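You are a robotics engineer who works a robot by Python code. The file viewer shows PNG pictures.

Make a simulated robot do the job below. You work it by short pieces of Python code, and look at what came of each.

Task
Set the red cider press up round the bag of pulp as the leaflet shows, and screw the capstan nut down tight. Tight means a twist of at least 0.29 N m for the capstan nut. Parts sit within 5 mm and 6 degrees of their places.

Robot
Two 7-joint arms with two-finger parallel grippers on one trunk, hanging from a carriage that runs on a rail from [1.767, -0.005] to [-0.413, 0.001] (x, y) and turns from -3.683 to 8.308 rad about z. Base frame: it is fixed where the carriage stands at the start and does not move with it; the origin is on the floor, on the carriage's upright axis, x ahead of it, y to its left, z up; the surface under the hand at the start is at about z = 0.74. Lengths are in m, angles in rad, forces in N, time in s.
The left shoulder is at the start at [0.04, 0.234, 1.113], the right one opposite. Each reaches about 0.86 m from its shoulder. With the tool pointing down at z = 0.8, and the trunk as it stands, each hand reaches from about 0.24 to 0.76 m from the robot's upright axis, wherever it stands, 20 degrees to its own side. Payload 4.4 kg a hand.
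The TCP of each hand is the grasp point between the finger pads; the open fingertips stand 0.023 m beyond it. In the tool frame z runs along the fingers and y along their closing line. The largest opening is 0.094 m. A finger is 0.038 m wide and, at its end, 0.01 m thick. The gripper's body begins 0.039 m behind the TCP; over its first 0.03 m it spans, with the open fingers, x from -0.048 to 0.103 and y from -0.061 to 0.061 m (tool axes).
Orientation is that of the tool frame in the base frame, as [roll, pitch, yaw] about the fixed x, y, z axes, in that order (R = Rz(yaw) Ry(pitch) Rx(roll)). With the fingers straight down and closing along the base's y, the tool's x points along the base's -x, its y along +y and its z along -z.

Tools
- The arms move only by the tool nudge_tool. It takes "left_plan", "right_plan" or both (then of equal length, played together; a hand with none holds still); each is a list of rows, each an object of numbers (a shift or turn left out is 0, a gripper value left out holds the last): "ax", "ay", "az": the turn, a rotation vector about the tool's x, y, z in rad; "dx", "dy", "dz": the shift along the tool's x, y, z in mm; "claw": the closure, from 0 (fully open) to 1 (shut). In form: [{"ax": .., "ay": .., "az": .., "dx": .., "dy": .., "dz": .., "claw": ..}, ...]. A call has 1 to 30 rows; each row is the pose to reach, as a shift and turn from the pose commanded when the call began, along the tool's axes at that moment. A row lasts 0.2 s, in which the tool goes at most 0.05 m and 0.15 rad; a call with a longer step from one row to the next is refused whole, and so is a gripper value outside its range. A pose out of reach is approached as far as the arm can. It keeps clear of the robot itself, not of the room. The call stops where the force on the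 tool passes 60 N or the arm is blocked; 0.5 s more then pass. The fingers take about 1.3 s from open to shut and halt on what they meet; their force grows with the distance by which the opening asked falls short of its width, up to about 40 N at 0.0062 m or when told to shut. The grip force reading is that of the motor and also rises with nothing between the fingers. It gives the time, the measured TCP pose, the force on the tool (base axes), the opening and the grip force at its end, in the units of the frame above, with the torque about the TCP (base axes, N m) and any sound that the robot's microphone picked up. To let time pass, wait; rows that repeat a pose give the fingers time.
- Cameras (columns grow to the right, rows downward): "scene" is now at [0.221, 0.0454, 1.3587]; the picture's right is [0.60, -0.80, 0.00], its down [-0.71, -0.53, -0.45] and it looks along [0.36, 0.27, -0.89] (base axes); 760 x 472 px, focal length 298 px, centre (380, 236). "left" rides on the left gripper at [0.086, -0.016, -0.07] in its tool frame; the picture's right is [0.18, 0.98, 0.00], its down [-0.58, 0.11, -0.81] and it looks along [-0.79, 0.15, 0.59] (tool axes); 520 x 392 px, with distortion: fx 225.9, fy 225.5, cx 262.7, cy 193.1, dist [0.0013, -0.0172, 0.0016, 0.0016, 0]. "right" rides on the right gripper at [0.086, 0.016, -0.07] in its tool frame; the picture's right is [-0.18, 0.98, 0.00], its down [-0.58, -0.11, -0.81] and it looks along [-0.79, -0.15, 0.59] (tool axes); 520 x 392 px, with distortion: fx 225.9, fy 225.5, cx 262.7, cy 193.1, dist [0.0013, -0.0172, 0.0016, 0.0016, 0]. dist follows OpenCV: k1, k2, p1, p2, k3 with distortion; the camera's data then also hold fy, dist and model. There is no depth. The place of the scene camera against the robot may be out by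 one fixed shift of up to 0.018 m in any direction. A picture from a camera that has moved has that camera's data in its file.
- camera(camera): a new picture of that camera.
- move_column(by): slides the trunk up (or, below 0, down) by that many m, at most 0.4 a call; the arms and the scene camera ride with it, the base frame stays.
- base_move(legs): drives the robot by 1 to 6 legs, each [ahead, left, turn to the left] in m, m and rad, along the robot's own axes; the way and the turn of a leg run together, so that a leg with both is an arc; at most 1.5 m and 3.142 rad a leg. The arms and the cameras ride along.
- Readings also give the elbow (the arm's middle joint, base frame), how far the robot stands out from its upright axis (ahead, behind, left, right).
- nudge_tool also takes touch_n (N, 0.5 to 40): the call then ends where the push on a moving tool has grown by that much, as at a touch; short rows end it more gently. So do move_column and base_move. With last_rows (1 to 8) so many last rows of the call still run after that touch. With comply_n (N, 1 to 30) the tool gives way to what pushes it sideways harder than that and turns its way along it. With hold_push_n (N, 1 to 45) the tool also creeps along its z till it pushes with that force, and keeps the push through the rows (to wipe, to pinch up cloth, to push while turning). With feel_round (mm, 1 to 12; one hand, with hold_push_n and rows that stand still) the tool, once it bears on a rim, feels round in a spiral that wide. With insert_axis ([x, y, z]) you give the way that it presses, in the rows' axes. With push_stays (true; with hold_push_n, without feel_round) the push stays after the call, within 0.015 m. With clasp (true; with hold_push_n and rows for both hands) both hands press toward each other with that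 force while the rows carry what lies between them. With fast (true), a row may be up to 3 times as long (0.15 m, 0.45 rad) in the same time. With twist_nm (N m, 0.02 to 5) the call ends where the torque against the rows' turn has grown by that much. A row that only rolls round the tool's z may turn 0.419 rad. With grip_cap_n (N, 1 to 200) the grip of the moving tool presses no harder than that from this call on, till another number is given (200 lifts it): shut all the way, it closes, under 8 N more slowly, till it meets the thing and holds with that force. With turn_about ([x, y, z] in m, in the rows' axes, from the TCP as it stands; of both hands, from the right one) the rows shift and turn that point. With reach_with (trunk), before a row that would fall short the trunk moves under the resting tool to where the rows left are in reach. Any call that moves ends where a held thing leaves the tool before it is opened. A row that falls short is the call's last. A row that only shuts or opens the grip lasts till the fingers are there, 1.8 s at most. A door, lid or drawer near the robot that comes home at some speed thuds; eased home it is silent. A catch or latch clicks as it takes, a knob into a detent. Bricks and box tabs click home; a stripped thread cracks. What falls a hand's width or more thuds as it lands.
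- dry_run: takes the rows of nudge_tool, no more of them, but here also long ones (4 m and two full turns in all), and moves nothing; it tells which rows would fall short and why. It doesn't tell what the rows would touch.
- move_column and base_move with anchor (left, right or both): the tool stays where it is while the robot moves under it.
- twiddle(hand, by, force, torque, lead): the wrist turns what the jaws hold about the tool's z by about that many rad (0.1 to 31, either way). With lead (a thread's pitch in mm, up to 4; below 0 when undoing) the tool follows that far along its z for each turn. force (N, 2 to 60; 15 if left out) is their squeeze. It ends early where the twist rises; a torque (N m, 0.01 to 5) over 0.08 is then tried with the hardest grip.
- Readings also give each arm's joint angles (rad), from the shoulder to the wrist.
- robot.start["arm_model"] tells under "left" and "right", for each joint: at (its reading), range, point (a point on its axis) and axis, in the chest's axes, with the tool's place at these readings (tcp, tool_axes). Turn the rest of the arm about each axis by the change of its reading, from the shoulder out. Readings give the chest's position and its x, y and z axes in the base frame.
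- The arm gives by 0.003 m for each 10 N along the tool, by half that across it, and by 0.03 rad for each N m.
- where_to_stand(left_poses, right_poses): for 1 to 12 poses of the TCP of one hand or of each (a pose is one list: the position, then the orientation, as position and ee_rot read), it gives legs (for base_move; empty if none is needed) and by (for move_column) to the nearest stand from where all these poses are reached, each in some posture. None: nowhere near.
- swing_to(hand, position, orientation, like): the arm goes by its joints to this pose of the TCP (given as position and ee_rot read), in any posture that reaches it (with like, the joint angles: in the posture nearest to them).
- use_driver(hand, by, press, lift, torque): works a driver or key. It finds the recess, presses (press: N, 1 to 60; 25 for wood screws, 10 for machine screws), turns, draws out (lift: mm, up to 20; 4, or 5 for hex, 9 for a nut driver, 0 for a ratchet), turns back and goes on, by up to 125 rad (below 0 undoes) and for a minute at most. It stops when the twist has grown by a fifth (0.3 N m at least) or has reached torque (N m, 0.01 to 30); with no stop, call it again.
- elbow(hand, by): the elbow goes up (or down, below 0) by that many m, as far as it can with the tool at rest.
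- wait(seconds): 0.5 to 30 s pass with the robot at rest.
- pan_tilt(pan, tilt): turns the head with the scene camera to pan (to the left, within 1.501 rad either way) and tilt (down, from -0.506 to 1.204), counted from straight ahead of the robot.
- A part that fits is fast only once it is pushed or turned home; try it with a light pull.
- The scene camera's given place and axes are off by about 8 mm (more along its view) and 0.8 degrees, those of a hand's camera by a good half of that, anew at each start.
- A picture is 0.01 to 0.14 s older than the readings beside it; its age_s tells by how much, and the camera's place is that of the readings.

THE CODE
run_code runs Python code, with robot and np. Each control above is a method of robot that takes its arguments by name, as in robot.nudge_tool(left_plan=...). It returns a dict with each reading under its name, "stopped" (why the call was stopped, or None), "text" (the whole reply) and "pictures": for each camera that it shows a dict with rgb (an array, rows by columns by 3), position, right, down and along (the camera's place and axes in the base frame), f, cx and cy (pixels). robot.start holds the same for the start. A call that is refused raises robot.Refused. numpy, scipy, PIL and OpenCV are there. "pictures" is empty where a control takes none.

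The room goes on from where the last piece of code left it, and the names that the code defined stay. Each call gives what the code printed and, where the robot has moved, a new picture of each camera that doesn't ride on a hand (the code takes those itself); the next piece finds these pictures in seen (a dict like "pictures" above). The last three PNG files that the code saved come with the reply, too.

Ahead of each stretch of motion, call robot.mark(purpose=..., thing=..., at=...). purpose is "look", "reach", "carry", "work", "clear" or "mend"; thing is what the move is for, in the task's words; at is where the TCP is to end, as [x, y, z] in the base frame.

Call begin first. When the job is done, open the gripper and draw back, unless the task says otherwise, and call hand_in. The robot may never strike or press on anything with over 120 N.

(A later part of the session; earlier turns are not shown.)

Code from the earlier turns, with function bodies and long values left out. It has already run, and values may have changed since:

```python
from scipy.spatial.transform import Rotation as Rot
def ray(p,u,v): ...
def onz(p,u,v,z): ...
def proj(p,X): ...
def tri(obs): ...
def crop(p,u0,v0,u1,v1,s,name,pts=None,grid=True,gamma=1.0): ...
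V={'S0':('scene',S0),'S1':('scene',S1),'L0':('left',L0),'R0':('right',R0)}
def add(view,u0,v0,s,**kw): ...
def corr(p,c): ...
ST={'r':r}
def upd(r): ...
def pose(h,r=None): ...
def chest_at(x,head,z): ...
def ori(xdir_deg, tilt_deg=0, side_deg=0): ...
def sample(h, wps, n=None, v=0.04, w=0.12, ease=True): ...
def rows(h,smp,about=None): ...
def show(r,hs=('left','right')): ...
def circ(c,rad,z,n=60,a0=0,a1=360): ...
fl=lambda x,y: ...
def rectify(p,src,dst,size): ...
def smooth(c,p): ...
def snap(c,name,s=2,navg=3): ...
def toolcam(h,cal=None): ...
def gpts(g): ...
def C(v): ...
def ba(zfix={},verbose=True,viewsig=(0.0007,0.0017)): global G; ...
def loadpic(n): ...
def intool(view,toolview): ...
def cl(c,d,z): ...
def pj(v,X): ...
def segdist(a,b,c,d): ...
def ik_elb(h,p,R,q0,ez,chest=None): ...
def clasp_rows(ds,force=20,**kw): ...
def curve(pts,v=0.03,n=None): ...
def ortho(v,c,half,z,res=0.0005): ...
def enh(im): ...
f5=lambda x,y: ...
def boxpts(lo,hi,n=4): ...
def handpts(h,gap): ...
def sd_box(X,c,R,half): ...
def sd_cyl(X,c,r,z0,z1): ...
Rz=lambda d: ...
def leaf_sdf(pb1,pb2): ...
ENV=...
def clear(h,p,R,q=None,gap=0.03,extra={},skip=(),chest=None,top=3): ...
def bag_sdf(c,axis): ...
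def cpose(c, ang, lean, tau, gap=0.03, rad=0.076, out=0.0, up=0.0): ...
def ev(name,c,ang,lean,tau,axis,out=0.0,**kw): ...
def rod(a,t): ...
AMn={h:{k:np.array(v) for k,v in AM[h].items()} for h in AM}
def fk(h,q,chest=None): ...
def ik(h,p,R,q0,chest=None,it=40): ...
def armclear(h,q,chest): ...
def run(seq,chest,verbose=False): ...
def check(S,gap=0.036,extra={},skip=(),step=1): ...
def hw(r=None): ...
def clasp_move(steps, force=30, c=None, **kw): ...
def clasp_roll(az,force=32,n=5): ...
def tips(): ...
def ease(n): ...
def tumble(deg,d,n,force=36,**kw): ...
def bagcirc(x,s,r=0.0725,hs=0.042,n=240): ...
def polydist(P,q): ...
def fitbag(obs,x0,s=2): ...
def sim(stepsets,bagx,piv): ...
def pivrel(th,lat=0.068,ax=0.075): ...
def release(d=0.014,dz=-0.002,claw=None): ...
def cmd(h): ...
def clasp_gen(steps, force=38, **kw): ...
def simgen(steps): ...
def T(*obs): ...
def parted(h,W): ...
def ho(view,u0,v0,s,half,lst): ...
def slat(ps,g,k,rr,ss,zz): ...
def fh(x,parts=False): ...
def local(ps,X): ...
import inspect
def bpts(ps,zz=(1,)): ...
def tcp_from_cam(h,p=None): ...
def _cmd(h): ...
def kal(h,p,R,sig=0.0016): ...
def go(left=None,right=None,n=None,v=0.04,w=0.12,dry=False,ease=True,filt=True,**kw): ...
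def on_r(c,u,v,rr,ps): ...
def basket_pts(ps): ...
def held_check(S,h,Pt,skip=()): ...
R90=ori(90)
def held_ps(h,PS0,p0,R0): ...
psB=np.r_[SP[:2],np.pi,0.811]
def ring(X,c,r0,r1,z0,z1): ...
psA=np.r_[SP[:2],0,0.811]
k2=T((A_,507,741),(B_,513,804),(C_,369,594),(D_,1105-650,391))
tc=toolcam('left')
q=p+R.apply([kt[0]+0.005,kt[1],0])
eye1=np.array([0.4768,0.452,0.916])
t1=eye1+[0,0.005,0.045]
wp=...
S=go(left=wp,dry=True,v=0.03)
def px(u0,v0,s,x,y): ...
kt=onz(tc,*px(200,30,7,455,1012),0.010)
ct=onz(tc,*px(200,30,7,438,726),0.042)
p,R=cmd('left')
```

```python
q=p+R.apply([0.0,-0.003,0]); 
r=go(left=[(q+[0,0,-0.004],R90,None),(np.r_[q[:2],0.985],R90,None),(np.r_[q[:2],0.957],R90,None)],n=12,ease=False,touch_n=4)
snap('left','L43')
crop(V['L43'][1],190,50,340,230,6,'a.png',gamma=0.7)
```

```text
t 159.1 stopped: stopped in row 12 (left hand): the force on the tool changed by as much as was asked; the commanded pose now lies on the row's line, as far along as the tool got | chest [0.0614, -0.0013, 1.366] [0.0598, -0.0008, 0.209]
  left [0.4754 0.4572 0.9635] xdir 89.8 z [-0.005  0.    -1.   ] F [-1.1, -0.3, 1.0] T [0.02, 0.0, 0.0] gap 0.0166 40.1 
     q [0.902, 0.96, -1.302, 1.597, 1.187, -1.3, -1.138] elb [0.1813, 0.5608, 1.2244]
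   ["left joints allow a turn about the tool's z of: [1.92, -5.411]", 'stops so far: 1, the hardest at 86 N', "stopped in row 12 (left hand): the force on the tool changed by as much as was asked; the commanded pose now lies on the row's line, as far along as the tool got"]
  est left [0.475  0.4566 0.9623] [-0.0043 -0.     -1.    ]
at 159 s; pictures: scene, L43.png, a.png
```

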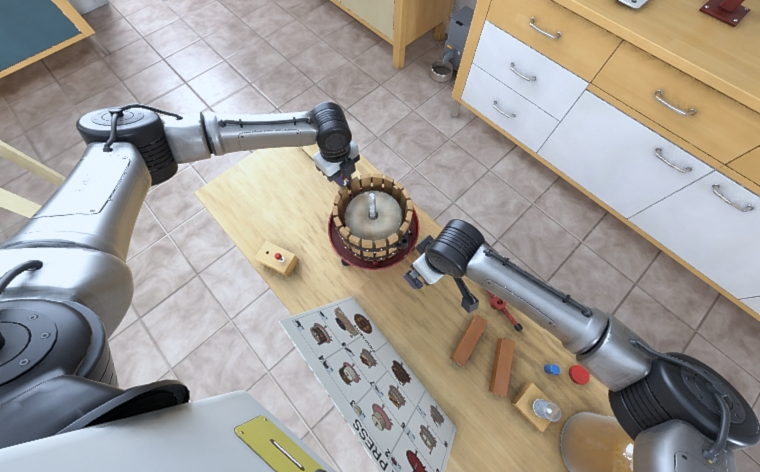

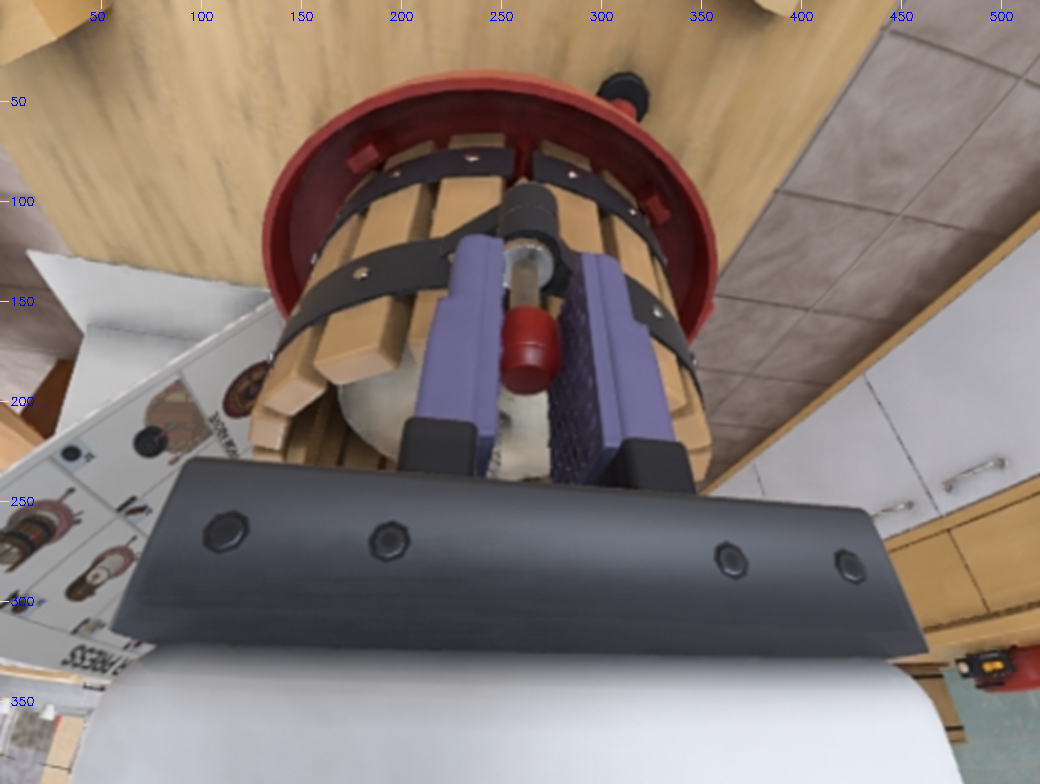

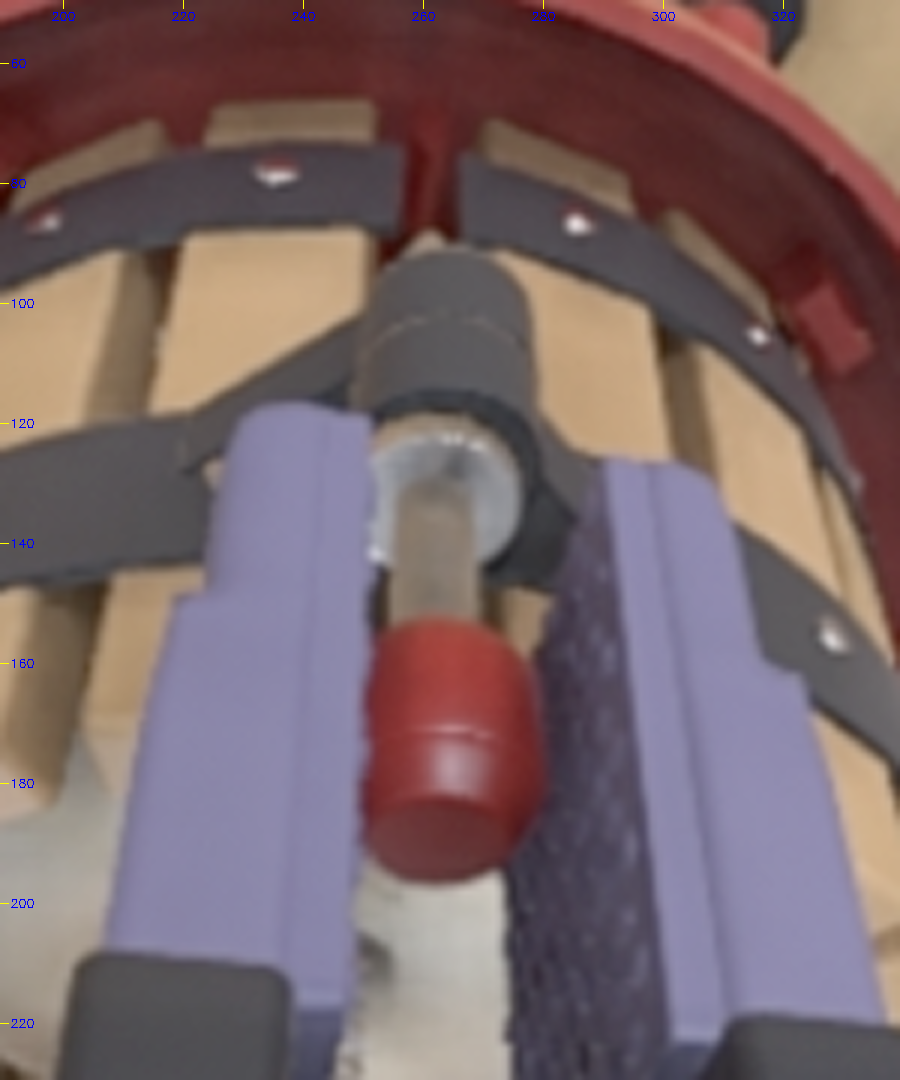

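```python
p,R=cmd('left')
robot.mark(purpose='clear',thing='first pin',at=(p+[0,0,0.04]).tolist())
r=go(left=[(p,None,0.6)],n=1,ease=False)
crop(V['L33'][1],0,30,230,330,4,'a.png',gamma=1.3)
crop(V['L42'][1],0,90,180,320,5,'b.png',gamma=1.3)
crop(V['S40'][1],260,280,480,472,5,'c.png',gamma=1.3)
```

```text
t 159.8 stopped: None | chest [0.0613, -0.0013, 1.3661] [0.0598, -0.0008, 0.209]
  left [0.474  0.4569 0.9617] xdir 89.8 z [-0.005  0.    -1.   ] F [-0.3, 0.9, 0.9] T [0.0, -0.01, 0.03] gap 0.0372 0.1 
     q [0.902, 0.962, -1.3, 1.599, 1.187, -1.299, -1.14] elb [0.1813, 0.5609, 1.227]
   ["left joints allow a turn about the tool's z of: [1.92, -5.411]", 'stops so far: 1, the hardest at 86 N']
  est left [0.4742 0.457  0.9621] [-0.004  -0.0002 -1.    ]
at 160 s; pictures: scene, a.png, b.png, c.png
```

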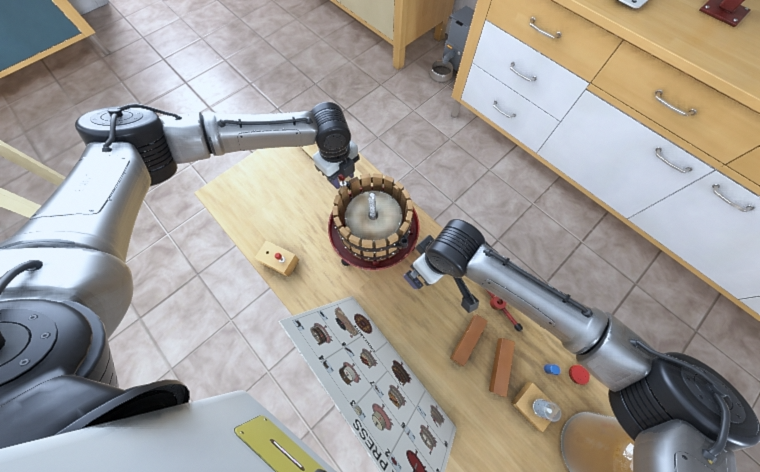

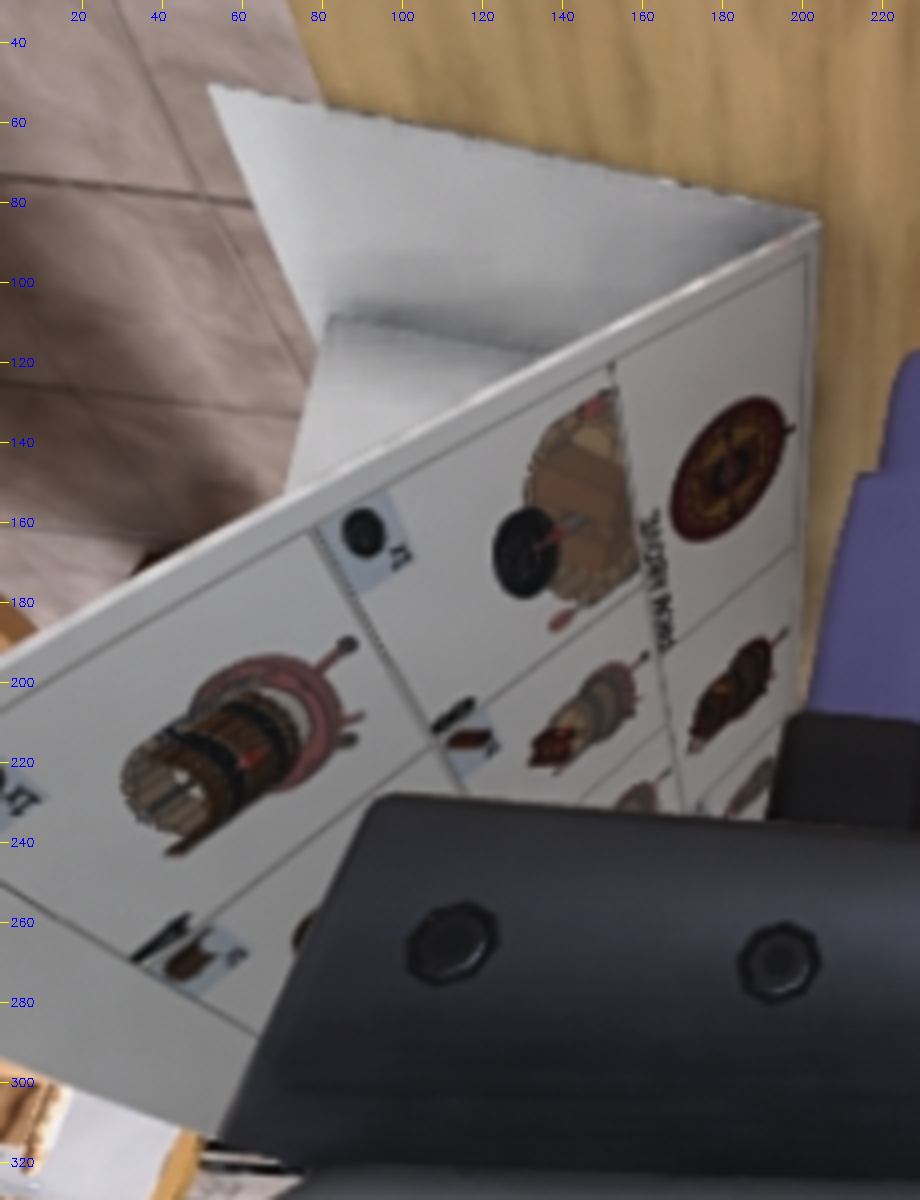

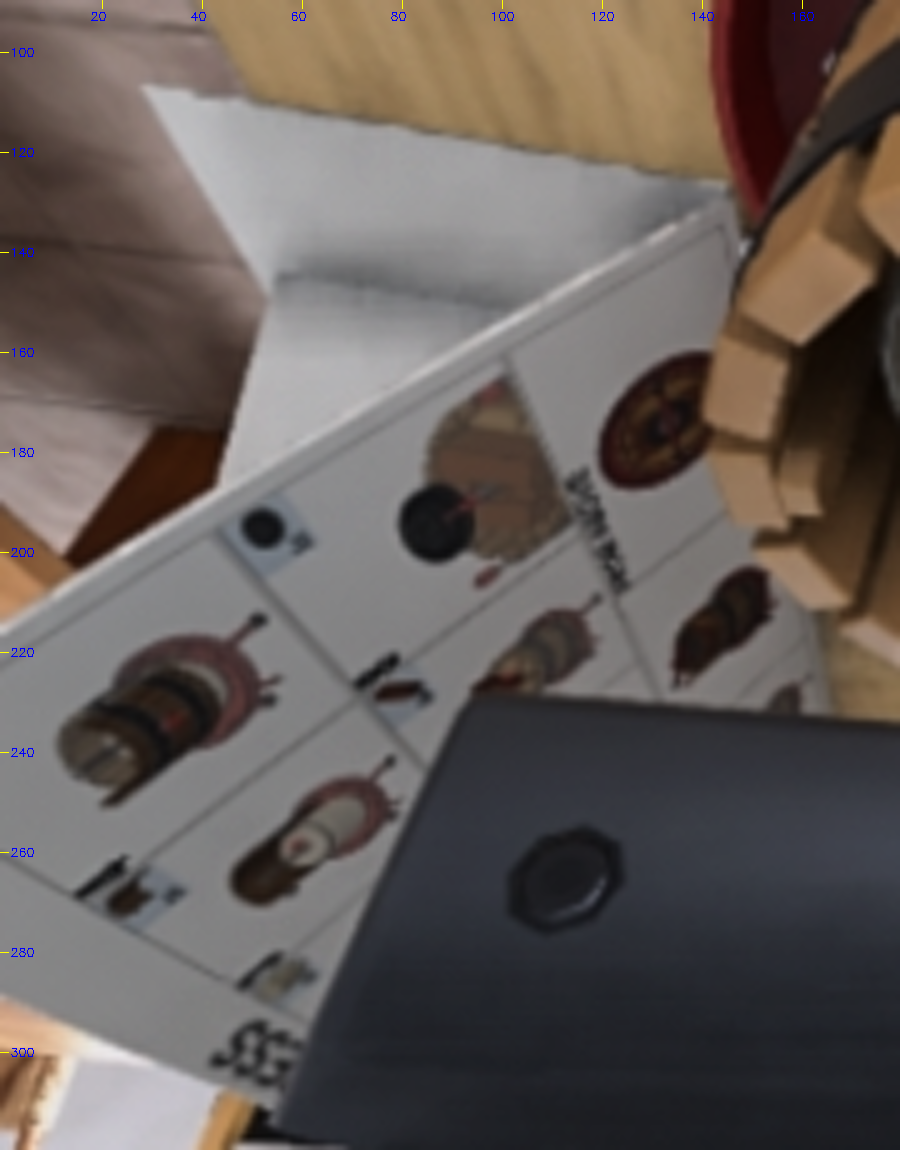

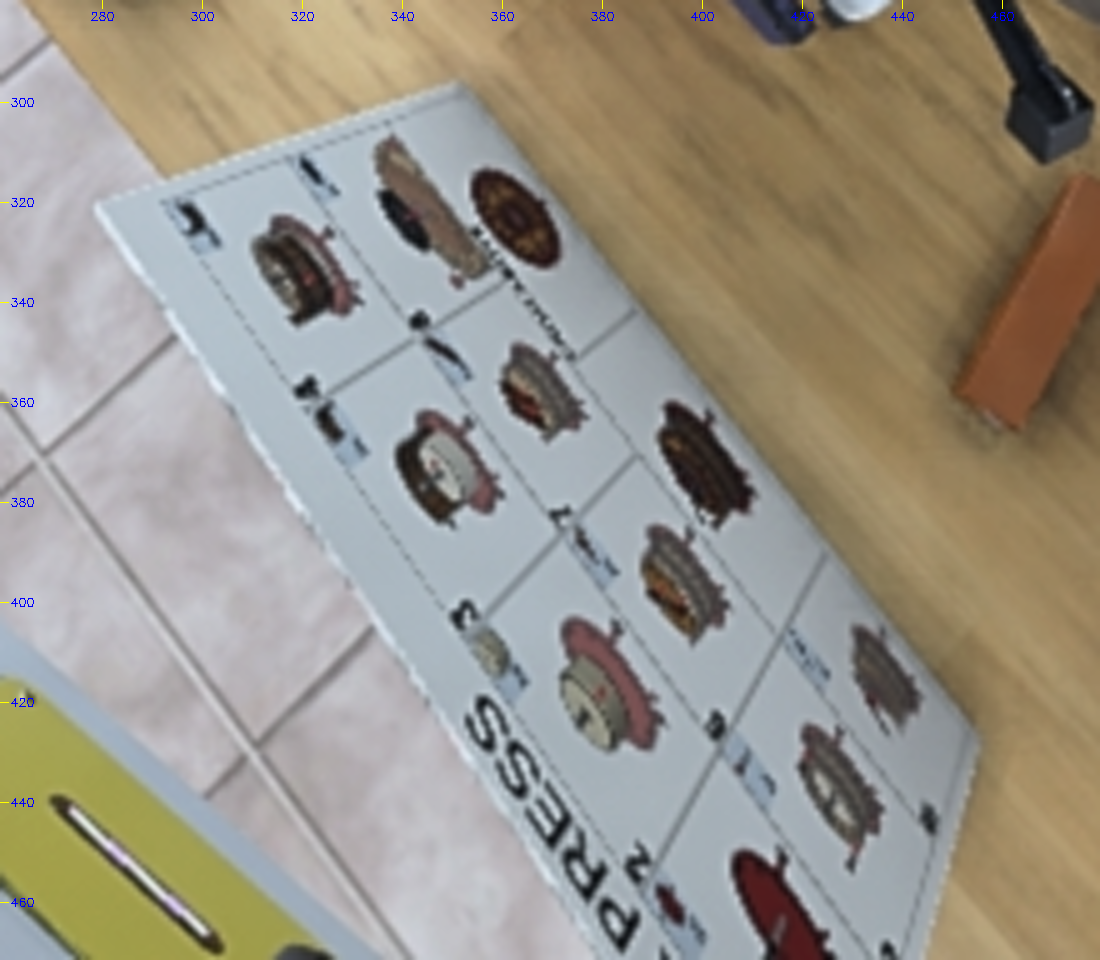

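```python
up=np.array([-0.501,0.043,0.864]); e=np.array([0.059,0.998,0]); up-=e*(up@e); up/=np.linalg.norm(up); nn=np.cross(e,up); print(nn)
c0=np.array([0.2801,-0.1715,0.742])
def leaf_sdf(c0,e,up):
    nn=np.cross(e,up)
    def f(X):
        d=np.atleast_2d(X)-c0; q=np.abs(np.c_[d@e-0.21,d@up-0.152,d@nn+0.0025])-[0.21,0.152,0.0025]
        return np.linalg.norm(np.maximum(q,0),axis=1)+np.minimum(q.max(1),0)
    return f
ENV['leaf']=leaf_sdf(c0,e,up)
def cyl(c,r,z1): return lambda X: ring(X,np.array(c),-1,r,0,z1)
ENV['demi2']=lambda X: np.minimum(cyl((0.27,-0.72),0.1,0.98)(X),cyl((0.27,-0.72),0.03,1.17)(X))
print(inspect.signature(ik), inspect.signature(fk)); print(AMn['right']['range'])
q0=np.array(ST['r']['right_joint angles']); lo,hi=AMn['right']['range'].T
for sg in (1,-1):
  for a in (0,15,30,45):
    for s in (0.12,0.16,0.22):
        z=e*np.cos(np.radians(a))-up*np.sin(np.radians(a)); y=sg*nn; x=np.cross(y,z); Rg=Rot.from_matrix(np.c_[x,y,z])
        pg=c0+s*up+0.004*e-0.0025*nn
        best=None
        for seed in (q0,[0.3,0.9,-1.5,1.9,0,0,0],[0,1.2,-1.2,2.0,0.5,-1,0],[0,1.2,-1.2,2.0,-0.5,1,0],[-0.3,0.8,-0.5,2.0,1,1,1]):
            q,e1,e2=ik('right',pg,Rg,np.array(seed,float)); m=min((q-lo).min(),(hi-q).min())
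            if e1<1 and (best is None or m>best[0]): best=(m,q)
        if best is None: print(sg,a,s,'none'); continue
        cl=[c for c in clear('right',pg,Rg,best[1],gap=0.04,top=6) if c[1]!='fing'][:3]
        print(sg,a,s,'m %.2f'%best[0],np.round(best[1],2),np.round(fk('right',best[1])[2][3],2),cl)
```

```text
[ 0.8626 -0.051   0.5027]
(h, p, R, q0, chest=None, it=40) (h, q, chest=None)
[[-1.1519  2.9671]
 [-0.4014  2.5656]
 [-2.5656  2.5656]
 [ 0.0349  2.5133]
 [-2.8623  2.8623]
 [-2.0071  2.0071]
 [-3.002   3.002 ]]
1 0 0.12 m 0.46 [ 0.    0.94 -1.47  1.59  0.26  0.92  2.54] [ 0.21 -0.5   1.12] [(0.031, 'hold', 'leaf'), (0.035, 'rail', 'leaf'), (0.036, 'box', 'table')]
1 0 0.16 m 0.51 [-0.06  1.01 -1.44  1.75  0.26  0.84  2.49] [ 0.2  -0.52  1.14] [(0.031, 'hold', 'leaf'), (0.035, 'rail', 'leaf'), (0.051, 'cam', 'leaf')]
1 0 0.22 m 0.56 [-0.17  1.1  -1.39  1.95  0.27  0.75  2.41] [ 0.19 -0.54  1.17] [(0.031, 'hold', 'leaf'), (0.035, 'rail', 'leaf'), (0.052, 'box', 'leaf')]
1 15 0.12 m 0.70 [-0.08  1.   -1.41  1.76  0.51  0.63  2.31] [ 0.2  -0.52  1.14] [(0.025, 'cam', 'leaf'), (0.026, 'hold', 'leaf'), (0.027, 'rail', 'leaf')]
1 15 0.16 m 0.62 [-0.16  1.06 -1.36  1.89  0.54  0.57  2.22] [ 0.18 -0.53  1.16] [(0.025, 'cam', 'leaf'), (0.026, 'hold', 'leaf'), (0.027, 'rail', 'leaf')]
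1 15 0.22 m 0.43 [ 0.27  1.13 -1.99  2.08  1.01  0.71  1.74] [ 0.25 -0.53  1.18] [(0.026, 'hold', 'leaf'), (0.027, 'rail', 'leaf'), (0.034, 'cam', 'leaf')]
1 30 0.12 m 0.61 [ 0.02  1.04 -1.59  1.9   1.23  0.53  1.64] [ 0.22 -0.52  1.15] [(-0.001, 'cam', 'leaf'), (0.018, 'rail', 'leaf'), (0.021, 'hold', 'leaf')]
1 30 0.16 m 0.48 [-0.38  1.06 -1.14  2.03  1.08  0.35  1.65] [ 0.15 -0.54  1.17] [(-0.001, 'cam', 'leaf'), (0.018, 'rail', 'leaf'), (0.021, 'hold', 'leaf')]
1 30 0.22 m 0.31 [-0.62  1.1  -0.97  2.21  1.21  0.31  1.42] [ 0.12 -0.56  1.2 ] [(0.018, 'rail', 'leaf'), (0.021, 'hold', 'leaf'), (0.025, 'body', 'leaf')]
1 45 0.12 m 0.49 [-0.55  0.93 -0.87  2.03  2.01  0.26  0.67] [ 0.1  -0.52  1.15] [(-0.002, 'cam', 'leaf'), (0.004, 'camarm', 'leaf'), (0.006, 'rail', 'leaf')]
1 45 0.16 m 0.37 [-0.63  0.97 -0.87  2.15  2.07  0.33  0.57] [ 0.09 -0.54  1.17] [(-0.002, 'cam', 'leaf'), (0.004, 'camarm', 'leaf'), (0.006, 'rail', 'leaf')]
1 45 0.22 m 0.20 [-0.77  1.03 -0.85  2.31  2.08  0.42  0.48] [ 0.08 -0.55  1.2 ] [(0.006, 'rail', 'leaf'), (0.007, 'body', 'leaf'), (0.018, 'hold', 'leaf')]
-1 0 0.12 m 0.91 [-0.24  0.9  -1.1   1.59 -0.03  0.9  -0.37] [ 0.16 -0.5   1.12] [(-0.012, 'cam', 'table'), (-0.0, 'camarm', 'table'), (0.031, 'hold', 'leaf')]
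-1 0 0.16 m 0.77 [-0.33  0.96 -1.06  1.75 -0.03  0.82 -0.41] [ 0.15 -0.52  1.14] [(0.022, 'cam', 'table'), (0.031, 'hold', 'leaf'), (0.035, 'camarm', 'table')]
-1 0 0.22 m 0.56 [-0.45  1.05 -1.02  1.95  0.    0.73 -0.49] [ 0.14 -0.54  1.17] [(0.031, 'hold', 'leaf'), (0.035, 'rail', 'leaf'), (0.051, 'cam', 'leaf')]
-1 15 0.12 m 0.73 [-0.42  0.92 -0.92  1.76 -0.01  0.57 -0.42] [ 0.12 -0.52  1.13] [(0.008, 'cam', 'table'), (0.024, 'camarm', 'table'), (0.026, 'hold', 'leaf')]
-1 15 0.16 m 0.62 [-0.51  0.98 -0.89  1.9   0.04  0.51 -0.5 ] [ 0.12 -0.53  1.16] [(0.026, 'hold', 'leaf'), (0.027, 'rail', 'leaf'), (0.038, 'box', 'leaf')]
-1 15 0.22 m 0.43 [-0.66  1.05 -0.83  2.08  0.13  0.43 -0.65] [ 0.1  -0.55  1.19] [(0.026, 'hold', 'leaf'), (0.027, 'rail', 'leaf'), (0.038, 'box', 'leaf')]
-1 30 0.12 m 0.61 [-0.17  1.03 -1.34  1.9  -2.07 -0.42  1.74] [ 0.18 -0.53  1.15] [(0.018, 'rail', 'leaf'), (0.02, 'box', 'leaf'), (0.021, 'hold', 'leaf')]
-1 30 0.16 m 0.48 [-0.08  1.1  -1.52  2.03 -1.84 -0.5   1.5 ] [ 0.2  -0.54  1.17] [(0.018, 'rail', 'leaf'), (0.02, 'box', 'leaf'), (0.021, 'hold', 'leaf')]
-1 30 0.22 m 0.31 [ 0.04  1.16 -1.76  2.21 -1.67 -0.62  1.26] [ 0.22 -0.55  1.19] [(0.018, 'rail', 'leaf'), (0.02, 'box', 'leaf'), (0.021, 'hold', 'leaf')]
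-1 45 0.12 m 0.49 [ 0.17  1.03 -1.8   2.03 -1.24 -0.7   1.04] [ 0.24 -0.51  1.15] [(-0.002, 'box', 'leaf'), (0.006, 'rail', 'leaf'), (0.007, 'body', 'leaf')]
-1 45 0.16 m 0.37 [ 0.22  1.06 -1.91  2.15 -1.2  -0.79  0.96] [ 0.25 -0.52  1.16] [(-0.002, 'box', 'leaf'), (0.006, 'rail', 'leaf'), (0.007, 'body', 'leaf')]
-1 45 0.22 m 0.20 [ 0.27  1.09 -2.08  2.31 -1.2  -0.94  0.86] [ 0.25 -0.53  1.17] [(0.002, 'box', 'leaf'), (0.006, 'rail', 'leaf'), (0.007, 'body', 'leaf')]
at 160 s; pictures: none, as the robot has not moved
```

```python
p,R=cmd('left')
ENV['pin1']=lambda X: ring(X,np.array([0.475,0.452]),-1,0.009,0.87,0.965)
R180=ori(180); k2c=k2+[-0.0003,-0.0003,0]
g2=k2c+[-0.005,0,0.010]
wp=[(p+[0,0.002,0.04],None,None),((0.40,0.475,1.0),ori(110),None),(g2+[0.02,0.003,0.085],ori(172),None),(g2+[0,0,0.03],R180,None),(g2,R180,None)]
S=go(left=wp,dry=True,v=0.036,w=0.13); check({'left':sample('left',wp,50)},gap=0.037,skip=('pins',))
robot.mark(purpose='reach',thing='second pin',at=g2.tolist())
r=go(left=wp,v=0.036,w=0.13)
snap('left','L44')
crop(V['L44'][1],190,60,340,240,6,'a.png',pts=proj(C('L44'),np.array([k2,[.2257,.4536,.7912]])),gamma=0.8)
```

```text
17 every row is in reach
left min [(0.007, 'fing', 'halfA', 0), (0.009, 'fing', 'pin1', 0), (0.033, 'hold', 'pin1', 0), (0.042, 'rail', 'pin1', 0), (0.069, 'fing', 'pulp', 2)] limit margin 0.41 err 0.1 q [ 0.37  1.25 -1.4   1.9   0.76 -0.83  0.73] elb [0.0387 0.5871 1.2319]
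t 163.7 stopped: None | chest [0.0616, 0.0, 1.3634] [0.0598, -0.0008, 0.209]
  left [0.2202 0.4524 0.8365] xdir 179.9 z [-0.003  0.001 -1.   ] F [0.4, 1.5, -0.3] T [-0.02, -0.01, 0.0] gap 0.0372 0.1 
     q [0.374, 1.257, -1.395, 1.911, 0.761, -0.843, 0.737] elb [0.0367, 0.5894, 1.2325]
   ["left joints allow a turn about the tool's z of: [4.189, -2.443]", 'stops so far: 1, the hardest at 86 N']
  est left [0.2199 0.4519 0.8351] [-0.0016  0.0005 -1.    ]
at 164 s; pictures: scene, L44.png, a.png
```

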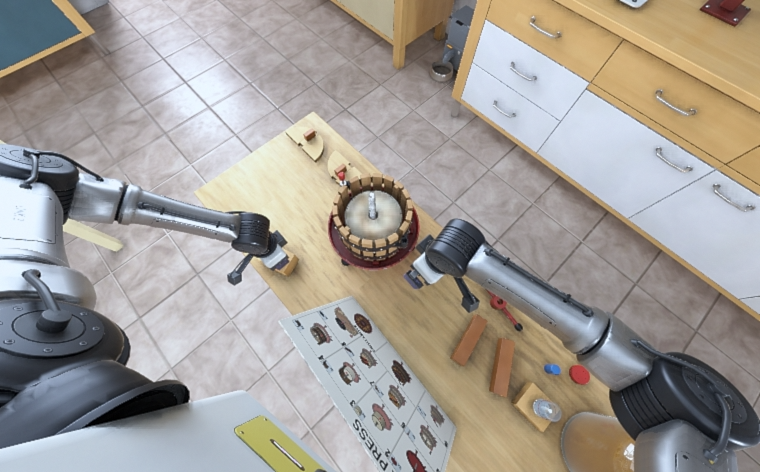

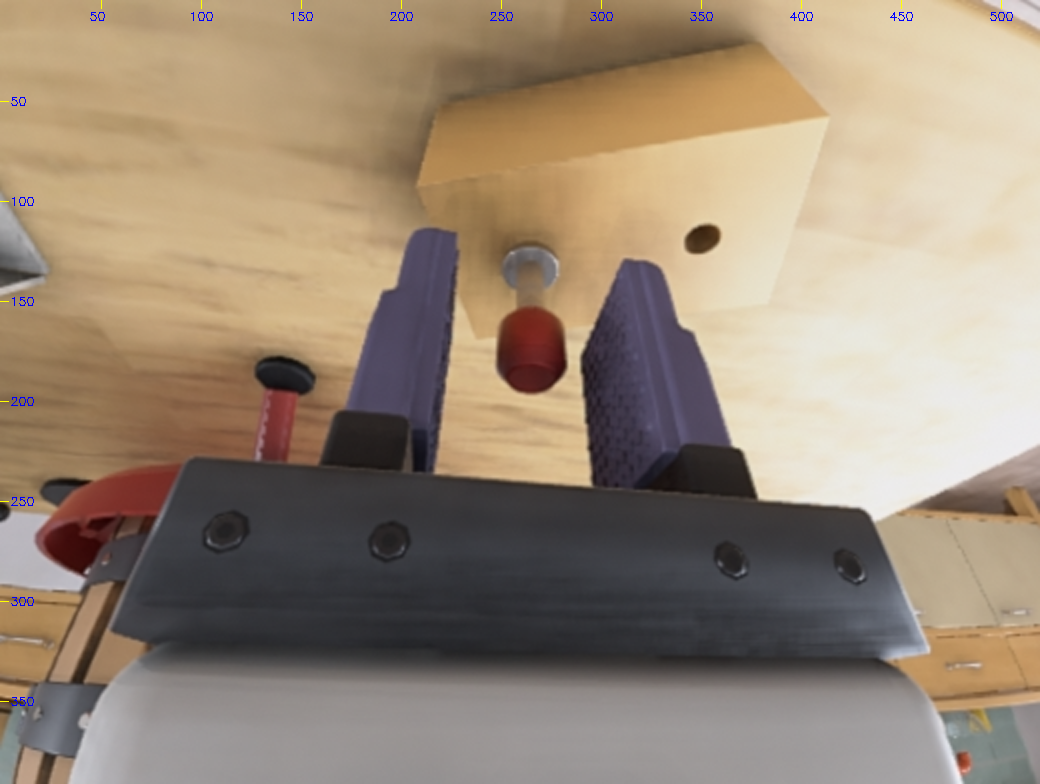

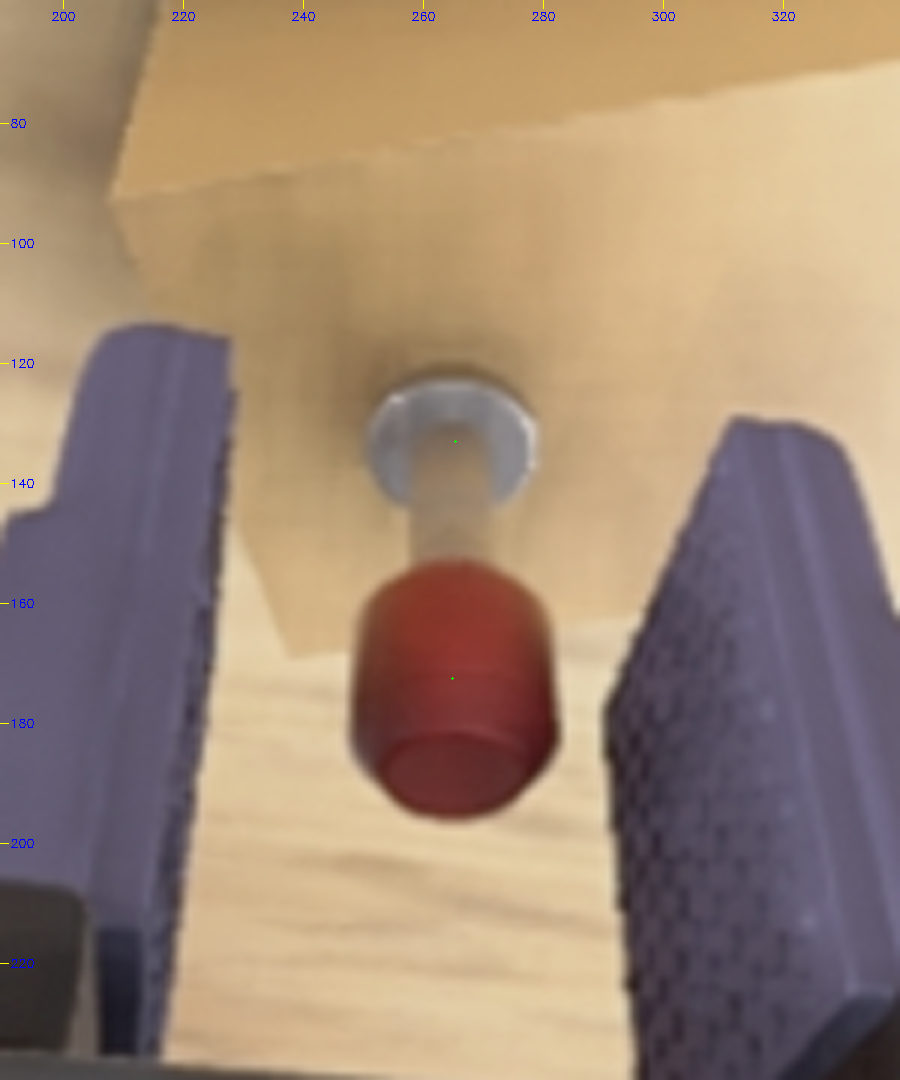

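```python
p,R=cmd('left')
q=p+[0,0.0004,-0.0012]
r=go(left=[(q,R180,1.0)],n=1,ease=False)
a=np.radians(20); z=e*np.cos(a)-up*np.sin(a); y=-nn; x=np.cross(y,z); Rg=Rot.from_matrix(np.c_[x,y,z])
pg=c0+0.165*up+0.010*e-0.0025*nn; print(pg,z,x)
pr,Rr=cmd('right')
Rm=Rr*Rot.from_rotvec(0.35*(Rr.inv()*Rg).as_rotvec()); Rm2=Rr*Rot.from_rotvec(0.8*(Rr.inv()*Rg).as_rotvec())
pre=pg-0.055*z
wpR=[((0.43,-0.02,0.985),Rm,None),((0.31,-0.20,0.95),Rm2,0.5),(pre+0.01*nn,Rg,0.5)]
S=go(right=wpR,dry=True,v=0.036,w=0.12); check({'right':sample('right',wpR,50)},gap=0.06)
print(clear('right',pg,Rg,None,gap=0.047,top=5))
```

```text
t 164.5 stopped: None | chest [0.0616, 0.0, 1.3634] [0.0598, -0.0008, 0.209]
  left [0.22   0.4525 0.8343] xdir -179.5 z [-0.002 -0.002 -1.   ] F [-0.1, 0.3, -0.4] T [-0.01, -0.01, -0.02] gap 0.0167 40.1 
     q [0.37, 1.255, -1.393, 1.908, 0.761, -0.843, 0.744] elb [0.0383, 0.5895, 1.2324]
   ["left joints allow a turn about the tool's z of: [4.189, -2.443]", 'stops so far: 1, the hardest at 86 N']
  est left [0.2199 0.4523 0.8338] [-0.0011 -0.0004 -1.    ]
[ 0.1957 -0.1565  0.8834] [ 0.2271  0.9277 -0.2956] [ 0.4513 -0.3692 -0.8118]
17 every row is in reach
right min [(0.012, 'fing', 'leaf', 45), (0.058, 'hold', 'leaf', 44), (0.065, 'rail', 'leaf', 44), (0.073, 'elbow', 'demi2', 32), (0.075, 'body', 'leaf', 43)] limit margin 0.19 err 0.0 q [-0.97  0.85 -0.3   2.   -0.56  0.56  0.03] elb [ 0.0172 -0.5301  1.1945]
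[(0.018, 'rail', 'leaf'), (0.021, 'fing', 'leaf'), (0.023, 'hold', 'leaf'), (0.026, 'box', 'leaf'), (0.03, 'body', 'leaf')]
at 165 s; pictures: scene
```

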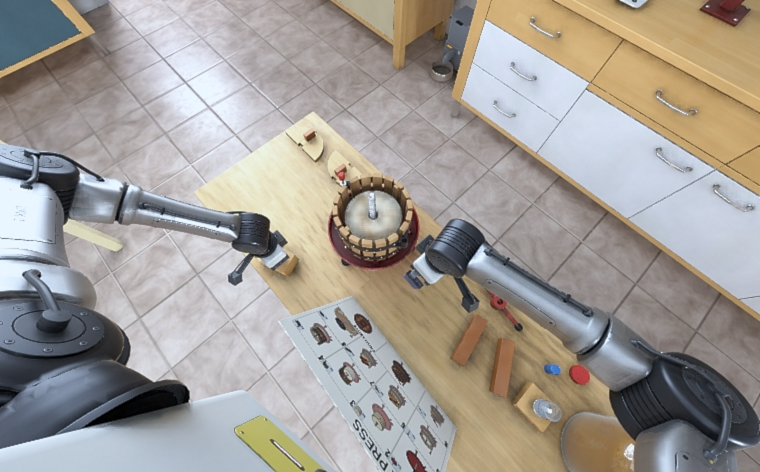

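```python
pre=pg-0.055*z
wpR=[((0.43,-0.03,0.985),Rm,None),((0.315,-0.215,0.95),Rm2,0.5),(pre+0.035*nn-0.008*z,Rg,0.5),(pre,Rg,0.5)]
S=go(right=wpR,dry=True,v=0.036,w=0.11); check({'right':sample('right',wpR,50)},gap=0.055)
robot.mark(purpose='mend',thing='leaflet',at=pg.tolist())
r=go(right=wpR,v=0.036,w=0.11)
snap('right','R45')
ed=np.array([c0+s*up+t*e for s in np.linspace(0,0.304,30) for t in (0,)]+[c0+t*e for t in np.linspace(0,0.42,30)])
crop(V['R45'][1],0,0,520,392,2,'a.png',pts=proj(C('R45'),ed))
```

```text
17 every row is in reach
right min [(0.021, 'fing', 'leaf', 44), (0.067, 'hold', 'leaf', 47), (0.07, 'rail', 'leaf', 49), (0.071, 'cam', 'table', 49), (0.076, 'cam', 'demi', 29)] limit margin 0.19 err 0.0 q [-0.95  0.87 -0.35  1.98 -0.47  0.55 -0.07] elb [ 0.0239 -0.5332  1.195 ]
t 168.9 stopped: None | chest [0.0603, -0.0002, 1.3658] [0.0598, -0.0008, 0.209]
  right [ 0.1817 -0.2077  0.9028] xdir -39.0 z [ 0.228  0.928 -0.293] F [0.0, 0.0, -0.3] T [-0.02, -0.03, 0.02] gap 0.047 0.0 
     q [-0.934, 0.897, -0.387, 1.977, -0.41, 0.538, -0.127] elb [0.0309, -0.537, 1.1983]
   ["right joints allow a turn about the tool's z of: [4.189, -3.491]", 'stops so far: 1, the hardest at 86 N']
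  est right [ 0.182  -0.2076  0.9018] [ 0.2268  0.9284 -0.2944]
at 169 s; pictures: scene, R45.png, a.png
```

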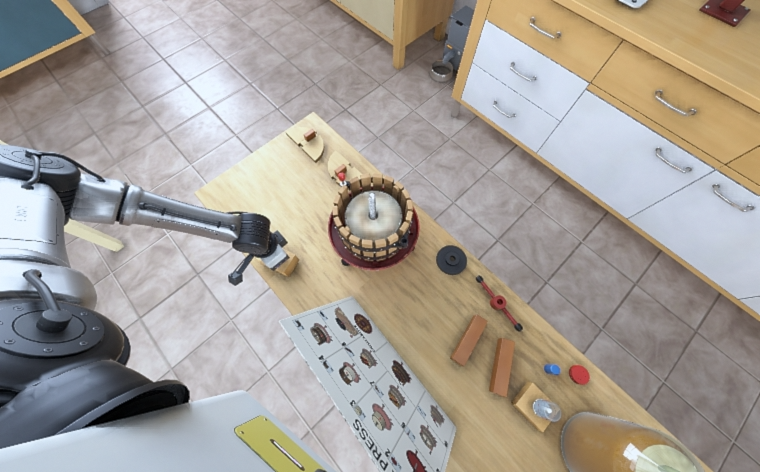

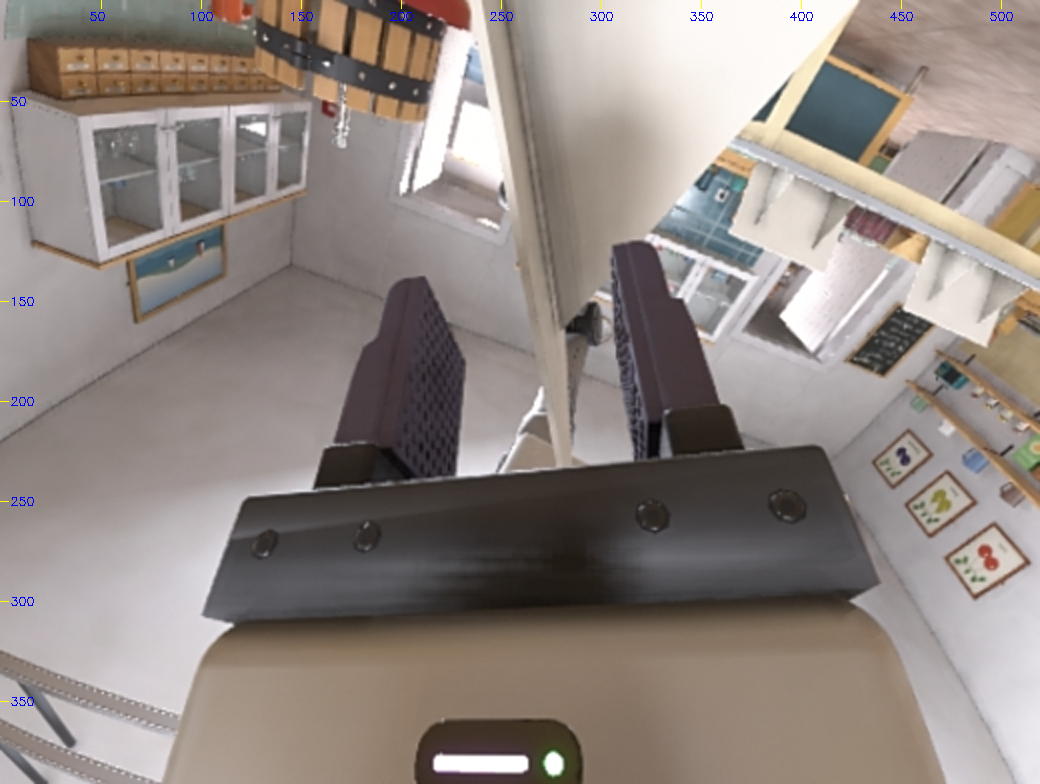

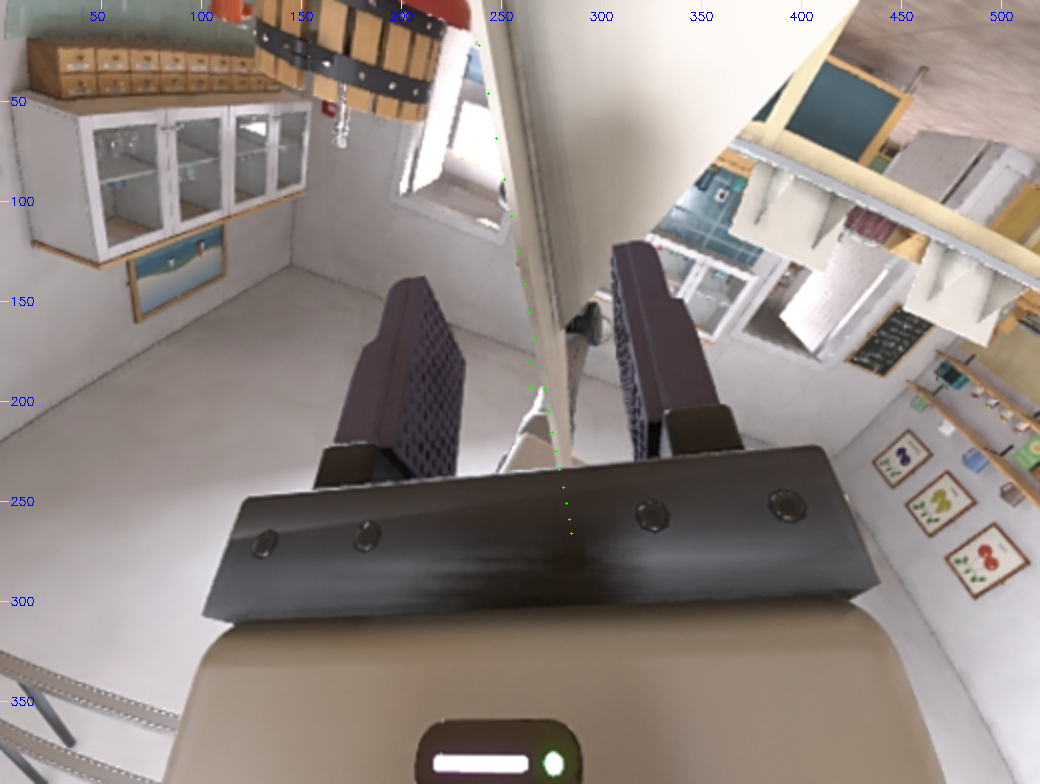

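```python
r=go(right=[(pg,Rg,0.6)],n=4)
r=go(right=[(cmd('right')[0],None,1.0)],n=1,ease=False)
pr,Rr=cmd('right')
D=Rot.from_euler('z',np.radians(3.1)); c1=np.array([0.343,-0.1635,0.742])
tg=c1+D.apply(pr-c0); print(tg, r['right_finger_gap'])
if 0.001<r['right_finger_gap']<0.012:
    robot.mark(purpose='mend',thing='leaflet',at=tg.tolist())
    r=go(right=[(tg+[0,0,0.0005],D*Rr,None)],n=9)
snap('scene','S46'); snap('right','R46')
crop(V['S46'][1],260,250,520,472,4,'a.png',pts=proj(C('S46'),np.array([[0.3471,0.2562,0.742],[0.345,-0.1635,0.742]])))
```

```text
t 170.2 stopped: None | chest [0.0603, -0.0002, 1.3658] [0.0598, -0.0008, 0.209]
  right [ 0.1947 -0.157   0.8817] xdir -39.0 z [ 0.226  0.929 -0.294] F [0.6, 0.2, 1.0] T [-0.01, -0.01, -0.01] gap 0.0373 0.1 
     q [-0.754, 0.831, -0.55, 1.957, -0.482, 0.428, -0.063] elb [0.045, -0.5137, 1.156]
   ["right joints allow a turn about the tool's z of: [4.363, -3.491]", 'stops so far: 1, the hardest at 86 N']
  est right [ 0.1953 -0.1564  0.8824] [ 0.2263  0.9285 -0.2945]
t 171.1 stopped: None | chest [0.0605, -0.0002, 1.3658] [0.0598, -0.0008, 0.209]
  right [ 0.196  -0.1553  0.8832] xdir -39.0 z [ 0.229  0.929 -0.289] F [1.4, 0.2, 2.5] T [0.3, 0.07, -0.03] gap 0.0025 39.8 
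     q [-0.754, 0.829, -0.548, 1.957, -0.478, 0.431, -0.063] elb [0.045, -0.5137, 1.156]
   ["right joints allow a turn about the tool's z of: [4.363, -3.491]", 'stops so far: 1, the hardest at 86 N']
  est right [ 0.196  -0.1564  0.8827] [ 0.2277  0.9292 -0.291 ]
[ 0.2582 -0.1529  0.8827] 0.0025
t 173.4 stopped: None | chest [0.0602, -0.0002, 1.3657] [0.0598, -0.0008, 0.209]
  right [ 0.2582 -0.1544  0.8833] xdir -35.8 z [ 0.17   0.941 -0.293] F [-1.0, 1.3, 0.2] T [-0.28, -0.12, -0.05] gap 0.0025 39.4 
     q [-0.529, 0.915, -0.656, 1.93, -0.489, 0.421, 0.093] elb [0.1056, -0.5224, 1.144]
   ["right joints allow a turn about the tool's z of: [4.189, -3.665]", 'stops so far: 1, the hardest at 86 N']
  est right [ 0.2583 -0.1535  0.883 ] [ 0.1739  0.9404 -0.2923]
at 173 s; pictures: scene, S46.png, R46.png, a.png
```

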